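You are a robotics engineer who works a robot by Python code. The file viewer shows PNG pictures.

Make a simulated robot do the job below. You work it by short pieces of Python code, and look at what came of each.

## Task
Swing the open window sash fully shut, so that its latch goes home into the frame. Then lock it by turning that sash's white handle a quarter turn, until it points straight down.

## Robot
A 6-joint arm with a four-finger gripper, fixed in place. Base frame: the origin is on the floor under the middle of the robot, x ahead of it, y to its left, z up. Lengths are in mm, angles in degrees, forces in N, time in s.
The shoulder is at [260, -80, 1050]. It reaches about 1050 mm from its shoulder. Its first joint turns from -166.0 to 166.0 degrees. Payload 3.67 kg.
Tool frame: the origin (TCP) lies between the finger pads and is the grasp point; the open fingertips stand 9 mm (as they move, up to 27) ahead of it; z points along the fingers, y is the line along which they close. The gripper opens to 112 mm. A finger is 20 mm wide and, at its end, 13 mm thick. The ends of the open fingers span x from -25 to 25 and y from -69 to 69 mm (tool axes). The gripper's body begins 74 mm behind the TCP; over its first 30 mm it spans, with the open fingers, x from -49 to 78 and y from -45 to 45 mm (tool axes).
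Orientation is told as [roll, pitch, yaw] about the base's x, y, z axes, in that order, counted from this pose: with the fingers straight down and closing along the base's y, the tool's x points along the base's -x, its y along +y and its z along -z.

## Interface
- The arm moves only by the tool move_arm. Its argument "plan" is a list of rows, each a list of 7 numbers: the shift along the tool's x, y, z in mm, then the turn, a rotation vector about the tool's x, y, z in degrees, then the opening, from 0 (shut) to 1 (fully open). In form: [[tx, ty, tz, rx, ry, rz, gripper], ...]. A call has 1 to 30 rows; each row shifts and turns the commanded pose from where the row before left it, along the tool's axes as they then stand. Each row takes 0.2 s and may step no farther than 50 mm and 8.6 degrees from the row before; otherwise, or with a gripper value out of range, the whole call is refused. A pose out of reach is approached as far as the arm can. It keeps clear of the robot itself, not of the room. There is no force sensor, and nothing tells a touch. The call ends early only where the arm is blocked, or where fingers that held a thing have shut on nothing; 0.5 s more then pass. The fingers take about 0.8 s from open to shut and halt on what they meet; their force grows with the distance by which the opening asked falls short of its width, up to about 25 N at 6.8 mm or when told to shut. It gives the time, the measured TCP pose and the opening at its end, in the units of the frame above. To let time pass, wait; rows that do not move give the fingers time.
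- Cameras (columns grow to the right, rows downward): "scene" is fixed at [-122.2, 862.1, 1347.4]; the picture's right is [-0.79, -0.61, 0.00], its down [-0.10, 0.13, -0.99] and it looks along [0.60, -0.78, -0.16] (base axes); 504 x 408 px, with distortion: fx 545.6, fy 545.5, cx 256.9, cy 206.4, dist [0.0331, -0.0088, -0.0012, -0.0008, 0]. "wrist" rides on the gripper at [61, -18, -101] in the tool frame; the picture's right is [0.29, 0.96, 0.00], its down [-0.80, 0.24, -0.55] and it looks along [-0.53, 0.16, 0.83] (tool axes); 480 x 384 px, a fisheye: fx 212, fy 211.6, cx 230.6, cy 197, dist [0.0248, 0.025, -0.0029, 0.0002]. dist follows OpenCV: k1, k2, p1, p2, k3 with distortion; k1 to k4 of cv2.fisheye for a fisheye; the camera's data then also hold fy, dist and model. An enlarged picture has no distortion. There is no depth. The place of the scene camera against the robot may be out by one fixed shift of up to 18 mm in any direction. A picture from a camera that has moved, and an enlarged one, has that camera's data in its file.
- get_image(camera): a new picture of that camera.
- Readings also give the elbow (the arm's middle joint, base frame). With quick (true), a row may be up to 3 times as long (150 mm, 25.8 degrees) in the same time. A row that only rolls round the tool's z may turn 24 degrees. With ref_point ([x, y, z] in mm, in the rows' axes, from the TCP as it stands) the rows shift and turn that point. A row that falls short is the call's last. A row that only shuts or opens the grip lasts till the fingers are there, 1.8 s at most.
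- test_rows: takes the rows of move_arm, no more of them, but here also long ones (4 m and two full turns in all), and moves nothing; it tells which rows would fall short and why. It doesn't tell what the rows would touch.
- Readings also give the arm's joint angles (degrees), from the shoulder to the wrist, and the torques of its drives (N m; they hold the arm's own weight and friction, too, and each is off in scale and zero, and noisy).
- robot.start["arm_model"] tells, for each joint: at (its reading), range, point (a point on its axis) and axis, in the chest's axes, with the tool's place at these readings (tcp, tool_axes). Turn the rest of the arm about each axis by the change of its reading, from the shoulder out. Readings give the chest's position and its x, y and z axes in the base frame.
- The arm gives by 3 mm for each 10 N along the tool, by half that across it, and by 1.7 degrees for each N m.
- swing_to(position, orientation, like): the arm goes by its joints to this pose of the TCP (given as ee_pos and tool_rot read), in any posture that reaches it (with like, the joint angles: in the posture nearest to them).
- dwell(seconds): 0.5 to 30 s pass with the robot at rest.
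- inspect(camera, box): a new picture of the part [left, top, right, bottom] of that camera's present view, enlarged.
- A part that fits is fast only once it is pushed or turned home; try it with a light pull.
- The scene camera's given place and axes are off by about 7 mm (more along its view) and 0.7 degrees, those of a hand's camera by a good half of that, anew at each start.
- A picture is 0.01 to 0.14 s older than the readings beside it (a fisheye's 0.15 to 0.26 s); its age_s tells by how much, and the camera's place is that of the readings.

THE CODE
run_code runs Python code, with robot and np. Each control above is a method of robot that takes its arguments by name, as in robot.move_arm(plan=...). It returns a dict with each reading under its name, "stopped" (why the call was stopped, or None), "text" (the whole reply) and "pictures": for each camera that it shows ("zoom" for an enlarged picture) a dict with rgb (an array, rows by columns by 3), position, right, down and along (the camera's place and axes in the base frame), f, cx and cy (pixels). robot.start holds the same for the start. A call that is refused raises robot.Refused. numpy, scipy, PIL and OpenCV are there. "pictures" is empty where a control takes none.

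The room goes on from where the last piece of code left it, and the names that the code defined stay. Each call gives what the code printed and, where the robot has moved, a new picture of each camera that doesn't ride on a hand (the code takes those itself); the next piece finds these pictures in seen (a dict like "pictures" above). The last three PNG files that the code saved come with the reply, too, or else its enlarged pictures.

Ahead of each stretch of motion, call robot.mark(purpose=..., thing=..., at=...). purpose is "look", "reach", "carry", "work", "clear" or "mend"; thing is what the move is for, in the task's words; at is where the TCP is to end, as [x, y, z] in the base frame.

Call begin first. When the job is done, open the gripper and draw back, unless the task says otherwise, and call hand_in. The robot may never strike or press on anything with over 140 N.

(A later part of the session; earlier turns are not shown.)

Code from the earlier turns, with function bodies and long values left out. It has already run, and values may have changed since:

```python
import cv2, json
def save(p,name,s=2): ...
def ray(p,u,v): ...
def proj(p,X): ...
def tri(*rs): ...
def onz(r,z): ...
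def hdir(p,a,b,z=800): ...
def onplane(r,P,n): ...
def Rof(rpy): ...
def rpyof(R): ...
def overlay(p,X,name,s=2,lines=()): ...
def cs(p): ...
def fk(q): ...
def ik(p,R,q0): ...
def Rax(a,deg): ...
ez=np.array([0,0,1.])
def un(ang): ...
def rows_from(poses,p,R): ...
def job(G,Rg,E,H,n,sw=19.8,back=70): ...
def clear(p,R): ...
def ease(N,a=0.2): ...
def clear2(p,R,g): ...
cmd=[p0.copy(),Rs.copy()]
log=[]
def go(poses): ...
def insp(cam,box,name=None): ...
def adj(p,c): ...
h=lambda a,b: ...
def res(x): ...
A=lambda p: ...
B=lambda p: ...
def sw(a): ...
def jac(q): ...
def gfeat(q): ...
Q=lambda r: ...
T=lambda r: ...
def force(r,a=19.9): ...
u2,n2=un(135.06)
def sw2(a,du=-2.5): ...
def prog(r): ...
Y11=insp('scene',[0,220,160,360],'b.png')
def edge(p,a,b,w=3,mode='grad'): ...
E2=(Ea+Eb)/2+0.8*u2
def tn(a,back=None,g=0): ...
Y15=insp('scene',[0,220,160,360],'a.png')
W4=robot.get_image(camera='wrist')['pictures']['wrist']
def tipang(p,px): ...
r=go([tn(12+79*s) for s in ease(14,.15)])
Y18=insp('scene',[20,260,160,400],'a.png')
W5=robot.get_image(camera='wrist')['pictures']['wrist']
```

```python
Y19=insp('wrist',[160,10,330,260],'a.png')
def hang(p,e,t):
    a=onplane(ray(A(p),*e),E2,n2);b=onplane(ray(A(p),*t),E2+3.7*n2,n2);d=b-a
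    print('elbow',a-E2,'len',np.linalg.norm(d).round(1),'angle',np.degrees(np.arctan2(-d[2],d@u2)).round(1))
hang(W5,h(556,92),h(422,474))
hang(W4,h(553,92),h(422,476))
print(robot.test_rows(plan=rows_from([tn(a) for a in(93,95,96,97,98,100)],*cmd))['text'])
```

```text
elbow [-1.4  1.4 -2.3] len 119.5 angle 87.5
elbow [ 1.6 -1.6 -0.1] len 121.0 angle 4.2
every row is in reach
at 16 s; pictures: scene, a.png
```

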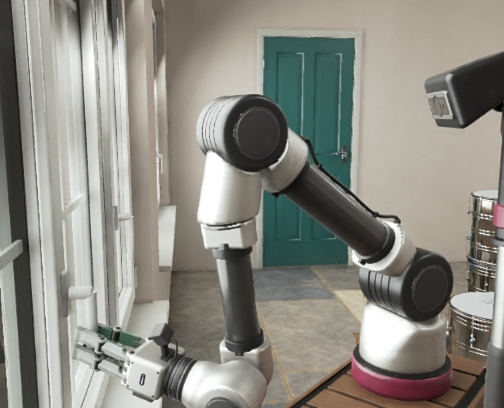

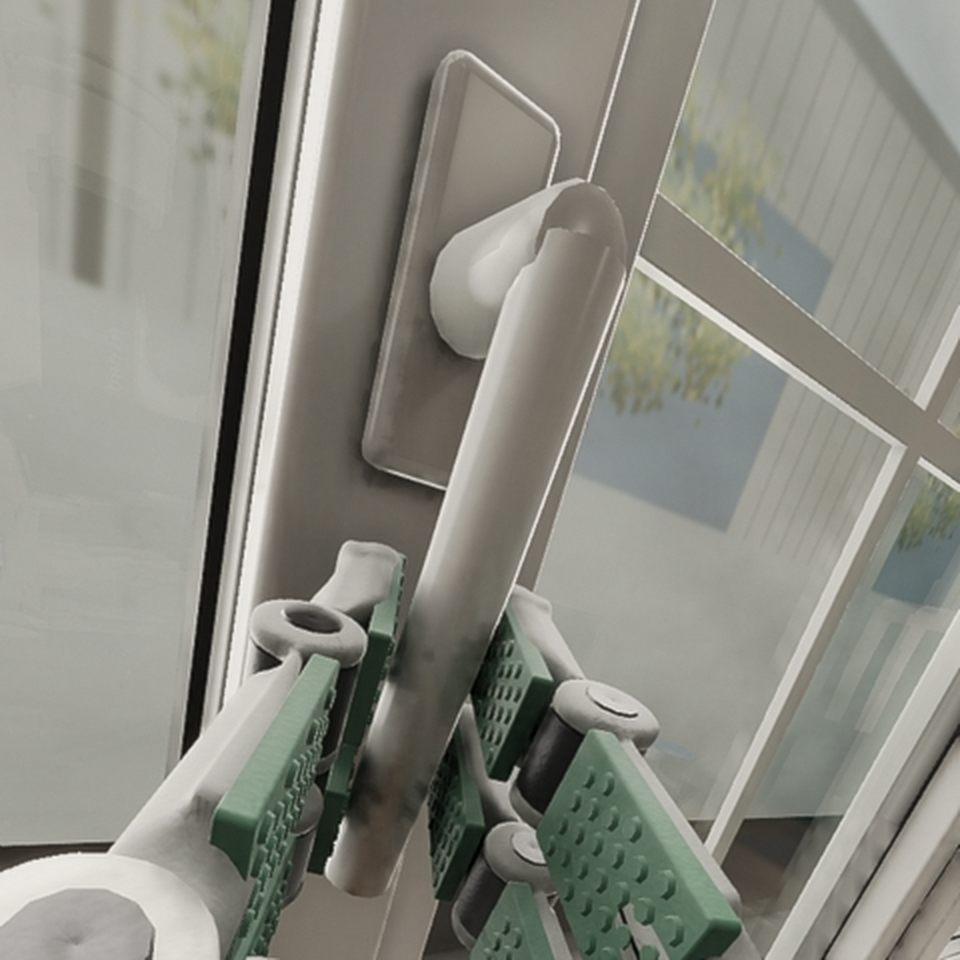

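```python
robot.mark(purpose='work',thing="the sash's white handle",at=[float(x) for x in tn(95.5)[0]])
r=go([tn(93.8),tn(95.5)]);force(r)
W6=robot.get_image(camera='wrist')['pictures']['wrist']
overlay(A(W6),[E2]+[E2+Rax(n2,-a)@(120*u2+3.7*n2) for a in(85,90,95)],'b.png')
```

```text
t: 16.9
ee_pos: [592.7, 349.7, 986.6]
tool_rot: [168.8, 74.8, 9.1]
width: 19.1
joint angles: [-63.5, 46.6, 0.0, 142.6, -135.0, 111.7, 3.7]
joint torques: [9.97, -30.86, -0.13, 0.44, 5.01, 3.21, -1.51]
elbow: [413.7, 219.0, 1313.6]
joints allow a turn about the tool's z of: [170.0, -170.0]
chest position: [262.4, 2.6, 1047.9]
chest axes: [[1.0, 0.0001, -0.001], [-0.0001, 1.0, -0.0019], [0.001, 0.0019, 1.0]]
stopped None err [-6.3  2.7 -4.1] [1.8 1.4 0.9]
F(u,n,z) [-20.8  -4.2   6.1] full [-22.1  -1.9   6.1] [-0.1 -1.7  0.7] dt [11.  -2.3  2.1  4.8  1.3 -1.3]
at 17 s; pictures: scene, b.png
```

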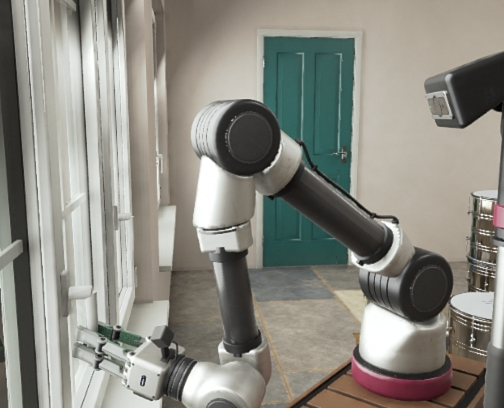

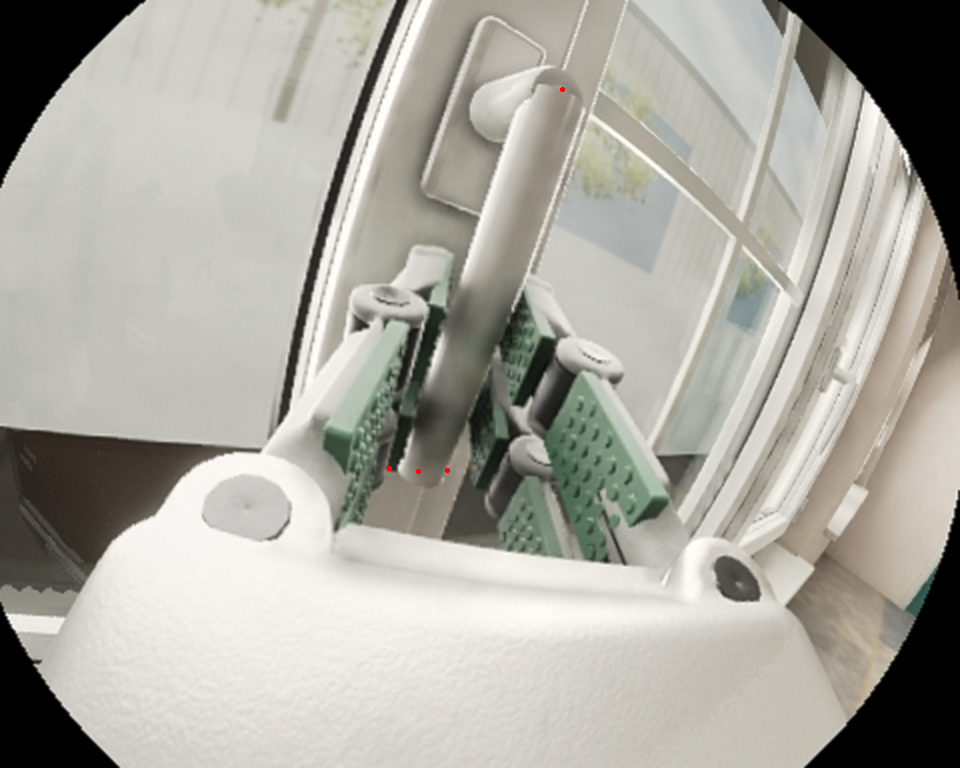

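```python
hang(W6,h(556,92),h(422,474))
Ya=insp('scene',[20,260,160,400])
def tp(a,b,dz):
    p,R,g=tn(a,back=b);return p+[0,0,dz],R,g
robot.mark(purpose='work',thing='the locked sash, checked by a light pull',at=[float(x) for x in tp(90.5,8.5,-3)[0]])
r=go([tp(92,6,-2),tp(90.5,8.5,-3)]);force(r)
print('moved along n',(np.array(r['ee_pos'])-np.array(log[-2][2]['ee_pos']))@n2)
Yb=insp('scene',[20,260,160,400],'a.png')
ga,gb=[p['rgb'].mean(2)[10:170,10:190].astype(np.float32) for p in(Ya,Yb)]
print('sash shift px',cv2.phaseCorrelate(ga,gb), edge(Ya,h(158,10),h(203,790)),edge(Yb,h(158,10),h(203,790)))
```

```text
elbow [-1.   1.  -1.8] len 119.6 angle 91.5
t: 17.5
ee_pos: [591.0, 350.4, 986.9]
tool_rot: [-179.2, 76.4, 20.0]
width: 16.3
joint angles: [-65.0, 45.7, 0.0, 142.6, -132.4, 109.4, 6.6]
joint torques: [1.58, -25.79, -0.37, 1.95, 1.0, 2.82, -0.59]
elbow: [400.5, 220.5, 1319.4]
joints allow a turn about the tool's z of: [160.0, -170.0]
chest position: [262.8, 2.0, 1047.9]
chest axes: [[1.0, -0.0003, -0.0013], [0.0003, 1.0, -0.0015], [0.0013, 0.0015, 1.0]]
stopped None err [ 0.1  1.7 -0.5] [0.8 0.1 0.2]
F(u,n,z) [-5.2 -8.8 -2.7] full [-9.7 -7.8 -5.2] [-1.4 -1.6  2. ] dt [ 2.6  2.6  3.7  0.7  0.9 -0.4]
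moved along n -0.7053292406214933
sash shift px ((2.7165132337201783, -0.00962492861141584), 0.8052304226822323) (array([76.6,  4.9]), array([102.5, 394.7])) (array([79.7,  4.7]), array([104.8, 394.5]))
at 17 s; pictures: scene, a.png
```

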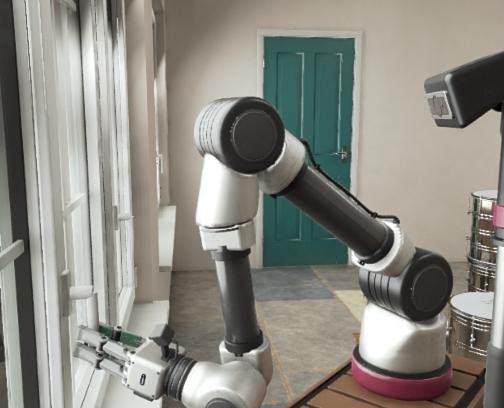

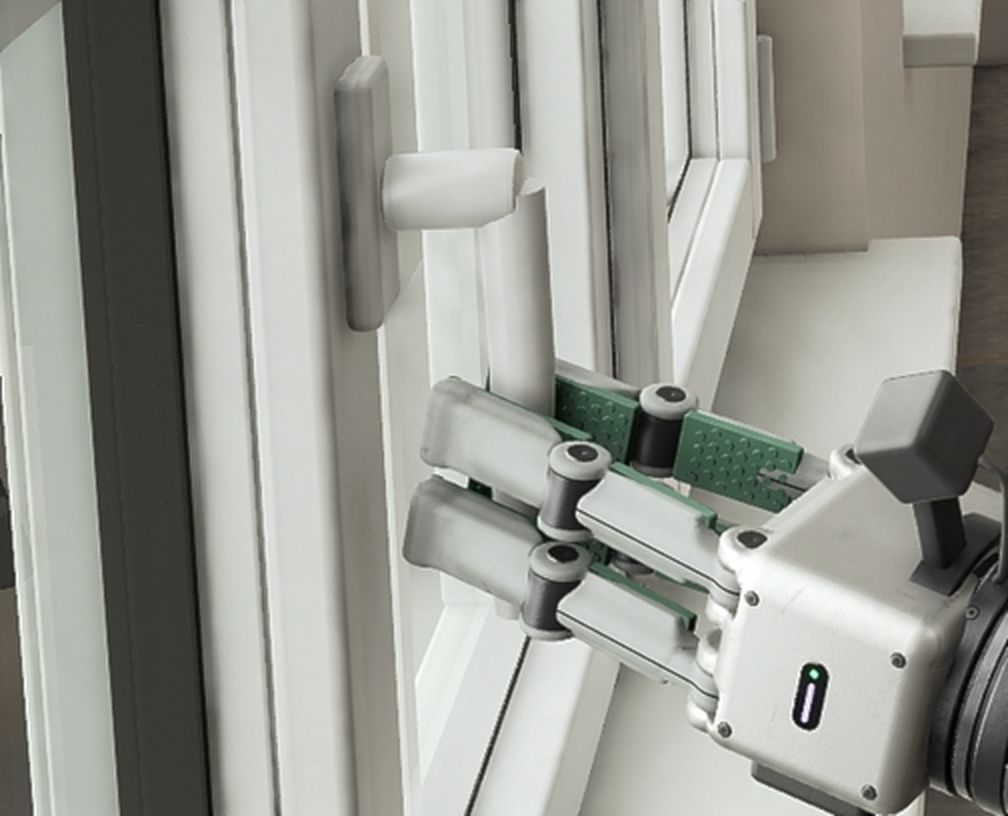

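```python
r=go([tp(90.5,11.5,-3)]);force(r)
Yc=insp('scene',[20,260,160,400],'a.png')
def shift(p,q):
    ga,gb=[x['rgb'].mean(2)[10:170,10:190].astype(np.float32) for x in(p,q)]
    print('sash shift mm',round(cv2.phaseCorrelate(ga,gb)[0][0]*830/p['f'],2))
shift(Ya,Yb);shift(Ya,Yc);shift(Y18,Ya)
```

```text
t: 17.9
ee_pos: [591.0, 350.3, 986.9]
tool_rot: [-179.4, 76.5, 19.9]
width: 16.3
joint angles: [-65.0, 45.6, 0.0, 142.7, -132.4, 109.3, 6.5]
joint torques: [-1.27, -24.34, -0.36, 5.11, 1.12, 2.23, -0.58]
elbow: [400.5, 220.5, 1319.4]
joints allow a turn about the tool's z of: [160.0, -170.0]
chest position: [262.6, 1.1, 1050.7]
chest axes: [[1.0, -0.0001, -0.0016], [0.0001, 1.0, -0.0016], [0.0016, 0.0016, 1.0]]
stopped None err [ 2.2  3.7 -0.5] [0.7 0.2 0.3]
F(u,n,z) [ -1.7 -18.9  -4.9] full [ -3.3 -18.3  -6.2] [-0.7 -0.9  0.7] dt [-0.2  4.1  6.9  0.9  0.3 -0.3]
sash shift mm 1.41
sash shift mm 1.4
sash shift mm -0.01
at 18 s; pictures: scene, a.png
```

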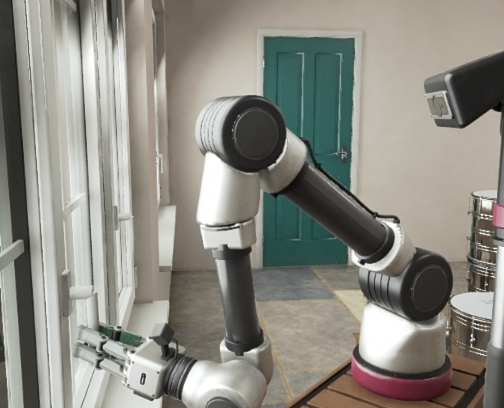

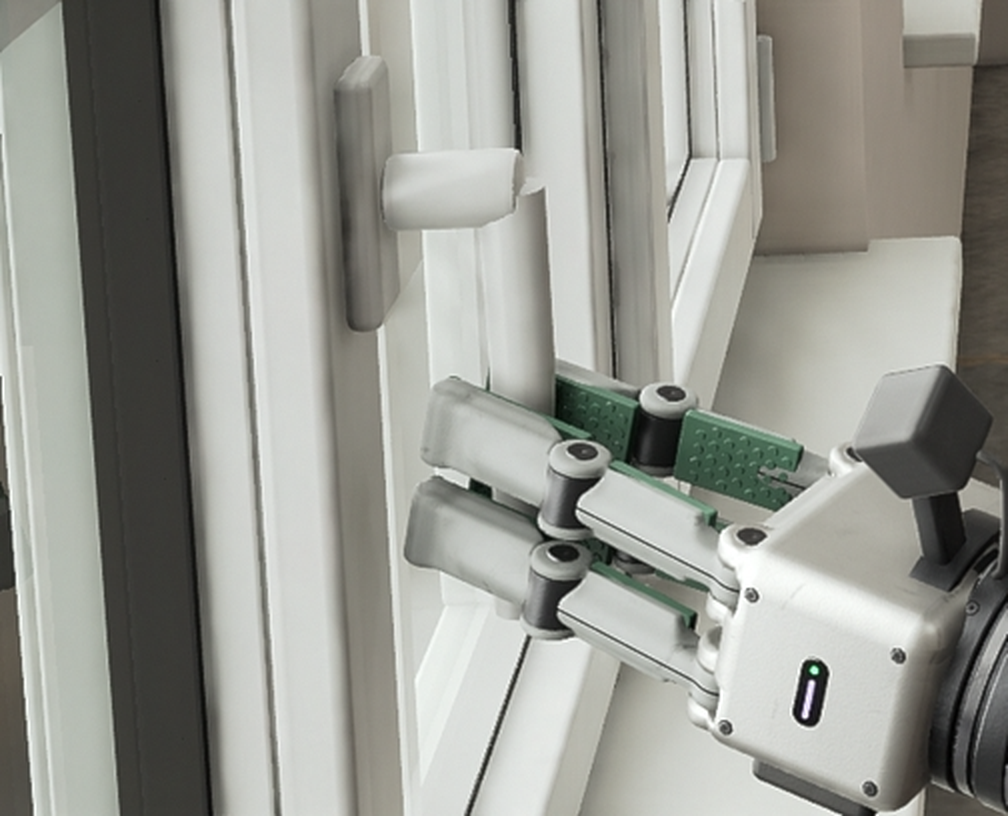

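```python
Pr,Rr,_=tp(90,3.2,-3)
zh=Rr[:,2].copy();zh[2]=0;zh/=np.linalg.norm(zh);side=np.cross(ez,zh)
ret=[];q=Q(r)
for s in ease(8,.25):
    R=Rax(ez,-16*s**1.7)@Rax(side,18*s)@Rr
    p=Pr-zh*135*s+side*12*s**3+ez*20*s
    g=.36 if s<.25 else min(1,.36+(s-.25)*1.1)
    ret.append((p,R,g));q,e=ik(p,R,q);print(p,q.round(),round(g,2),fk(q)[2][5].round(),round((E2-p)@n2))
print(robot.test_rows(plan=rows_from([(Pr,Rr,0),(Pr,Rr,.36)]+ret,*cmd))['text'])
```

```text
[588.8 351.1 988.3] [ -66.   45.  143. -132.  107.    6.] 0.36 [435. 298. 952.] 3
[572.9 345.7 990.8] [ -69.   43.  145. -128.  105.    6.] 0.36 [417. 294. 961.] 18
[551.5 338.7 994.1] [ -74.   40.  147. -122.  101.    6.] 0.45 [393. 291. 973.] 38
[529.9 332.3 997.4] [ -79.   37.  148. -115.   96.    5.] 0.64 [369. 292. 985.] 58
[ 507.9  326.9 1000.8] [ -85.   35.  148. -106.   92.    2.] 0.82 [345. 295. 997.] 77
[ 485.6  322.7 1004.1] [-90.  32. 147. -97.  88.  -1.] 1 [ 321.  301. 1009.] 96
[ 468.4  320.6 1006.6] [-94.  31. 145. -90.  86.  -4.] 1 [ 303.  308. 1018.] 110
[ 462.6  320.2 1007.4] [-95.  31. 145. -87.  85.  -5.] 1 [ 297.  311. 1021.] 114
would fall short: row 5, 6, 7 (row 5: joint 3 at its end (1 is at the shoulder); short by 4.0 mm and 0.0 degrees; another posture of the arm reaches the last pose)
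at 18 s; pictures: scene
```

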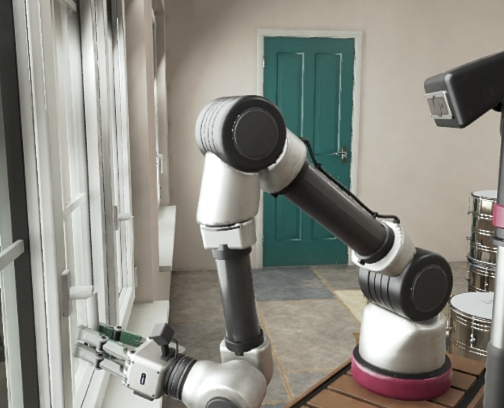

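```python
ret=[];q=Q(r)
for s in ease(8,.25):
    R=Rax(ez,-17*s)@Rax(side,14*s)@Rr
    p=Pr-zh*140*s+side*20*s**2+ez*20*s
    g=.36 if s<.25 else min(1,.36+(s-.25)*1.1)
    ret.append((p,R,g));q,e=ik(p,R,q);print(p,q.round(),round(g,2),'lever in tool',R.T@(np.r_[E2[:2],p[2]]-p))
t=robot.test_rows(plan=rows_from([(Pr,Rr,0),(Pr,Rr,.36)]+ret,*cmd))['text'];print(t)
if t.startswith('every row'):
    robot.mark(purpose='clear',thing="the sash's white handle",at=[float(x) for x in ret[-1][0]])
    r=go([(Pr,Rr,0),(Pr,Rr,.36)]+ret)
    Yd=insp('scene',[20,260,160,400],'a.png');shift(Ya,Yd)
    W7=robot.get_image(camera='wrist')['pictures']['wrist']
    overlay(A(W7),[E2]+[E2+Rax(n2,-a)@(120*u2+3.7*n2) for a in(85,90,95)],'b.png')
    c=proj(W7,[E2-50*ez])[0];Ye=insp('wrist',[int(c[0]-70),int(c[1]-75),int(c[0]+70),int(c[1]+75)],'c.png')
```

```text
[588.6 351.1 988.3] [ -66.   45.  142. -131.  107.    6.] 0.36 lever in tool [-1.   2.4  4.6]
[571.9 345.9 990.8] [ -70.   43.  144. -125.  105.    6.] 0.36 lever in tool [-4.2  1.9 21.9]
[549.3 339.8 994.1] [ -76.   41.  145. -117.  101.    5.] 0.45 lever in tool [-6.8  0.1 45.3]
[526.4 334.8 997.4] [ -81.   39.  146. -109.   98.    4.] 0.64 lever in tool [-7.5 -2.9 68.8]
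[ 503.   330.9 1000.8] [ -87.   37.  145. -101.   94.    2.] 0.82 lever in tool [-6.2 -7.  92.4]
[ 479.4  327.9 1004.1] [-92.  35. 144. -93.  92.  -0.] 1 lever in tool [ -3.1 -12.5 116. ]
[ 461.4  326.5 1006.6] [-96.  34. 143. -87.  90.  -3.] 1 lever in tool [  0.6 -17.4 133.6]
[ 455.3  326.1 1007.4] [-97.  34. 143. -85.  89.  -3.] 1 lever in tool [  2.  -19.2 139.4]
every row is in reach
t: 20.6
ee_pos: [455.1, 324.6, 1006.3]
tool_rot: [33.5, 89.1, -144.2]
width: 111.9
joint angles: [-96.9, 33.7, 0.0, 143.4, -85.3, 89.6, -3.3]
joint torques: [-0.39, -22.31, -0.3, -1.62, -0.05, 1.9, -0.25]
elbow: [229.9, 187.3, 1381.0]
joints allow a turn about the tool's z of: [170.0, -160.0]
chest position: [261.3, 0.7, 1048.3]
chest axes: [[1.0, -0.0001, -0.001], [0.0001, 1.0, -0.0009], [0.001, 0.0009, 1.0]]
stopped None err [-0.2 -1.5 -1.1] [-0.3 -0.1  0.2]
sash shift mm 0.02
at 21 s; pictures: scene, a.png, b.png, c.png
```

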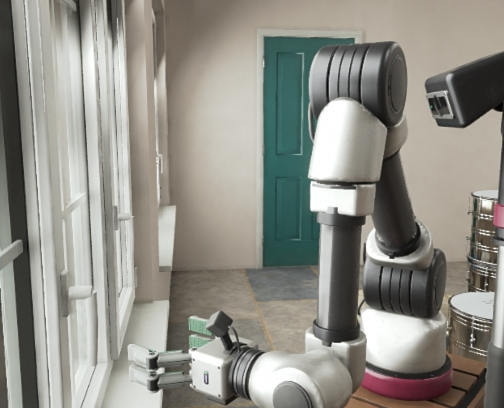

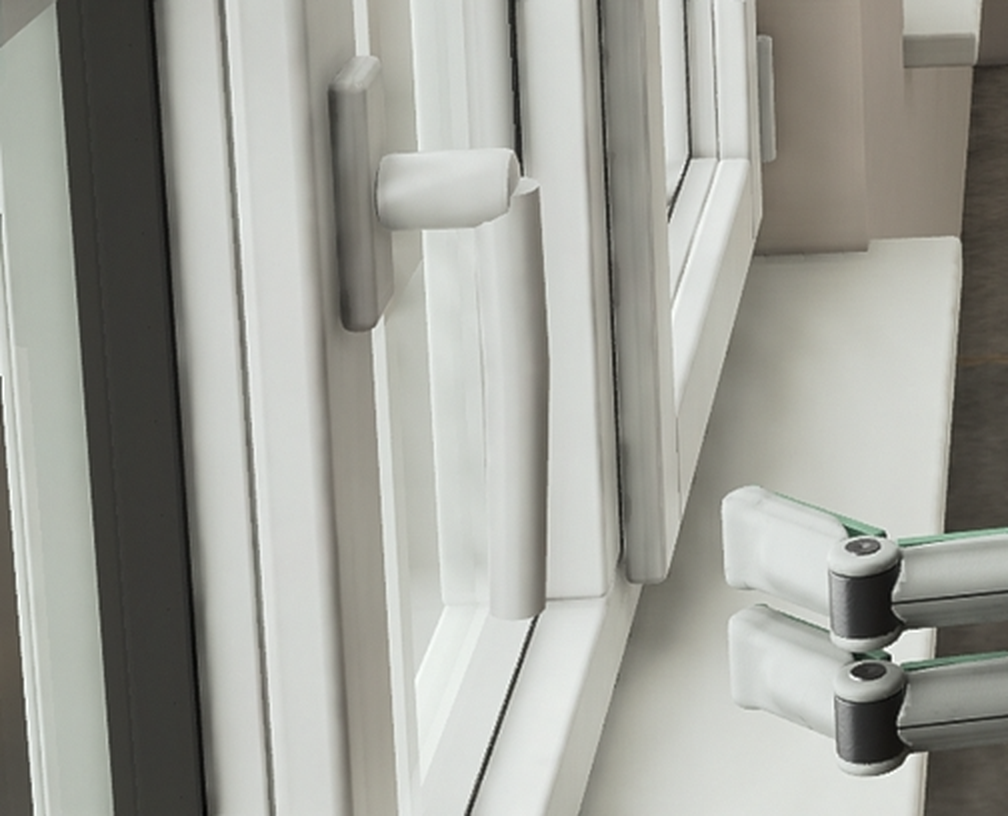

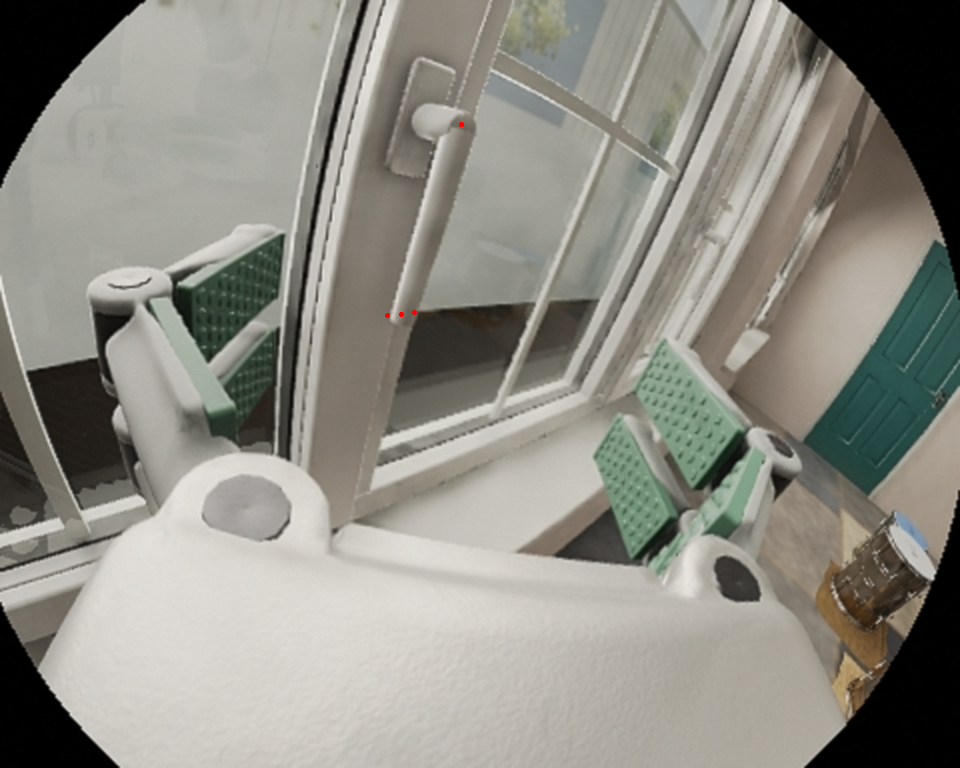

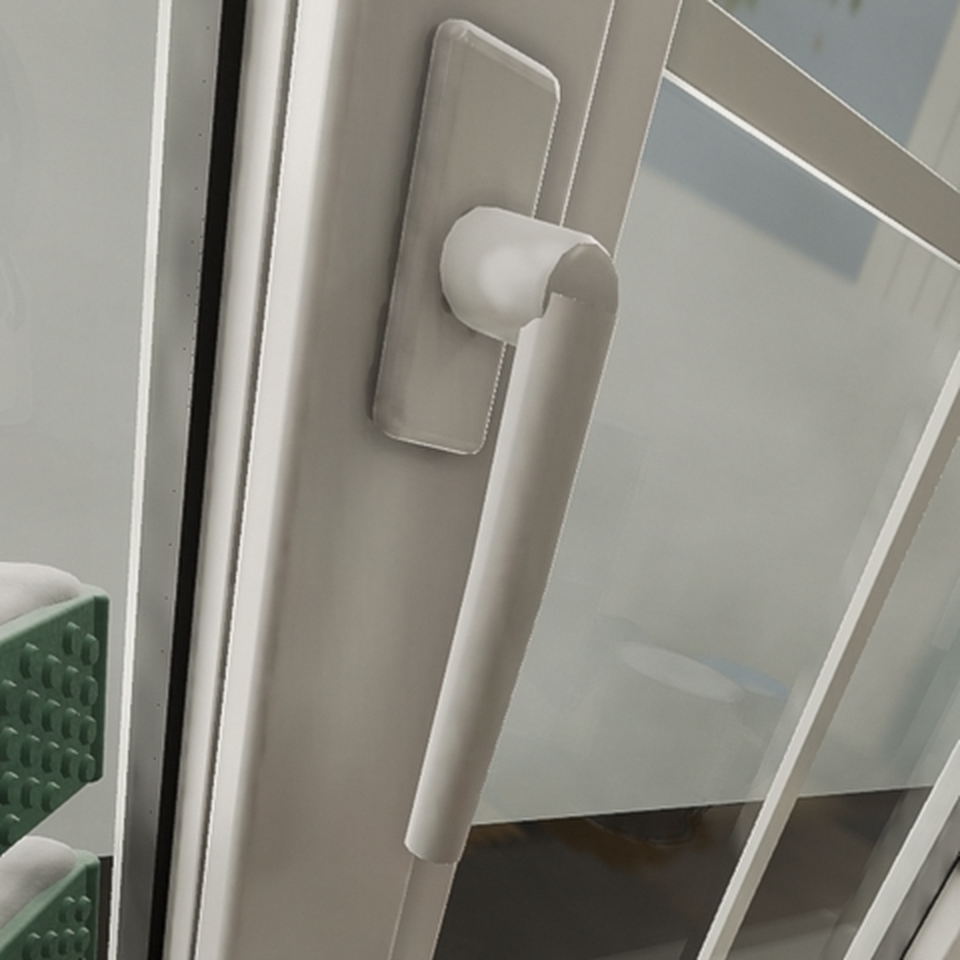

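```python
hang(Ye,h(581,303),h(433,846))
a=tri(ray(A(Ye),*h(581,303)),ray(B(Yd),*h(513,183)))[0];b=tri(ray(A(Ye),*h(433,846)),ray(B(Yd),*h(518,609)))[0]
d=b-a;print(d,np.degrees(np.arctan2(-d[2],d@u2)),d@n2)
```

```text
elbow [ 2.2 -2.2 -2.9] len 121.8 angle 90.0
[   1.5    2.9 -120.7] 89.55066036298601 3.0835740624387733
at 21 s; pictures: none, as the robot has not moved
```

Request:
hand_in()

```text
Handed in.
```

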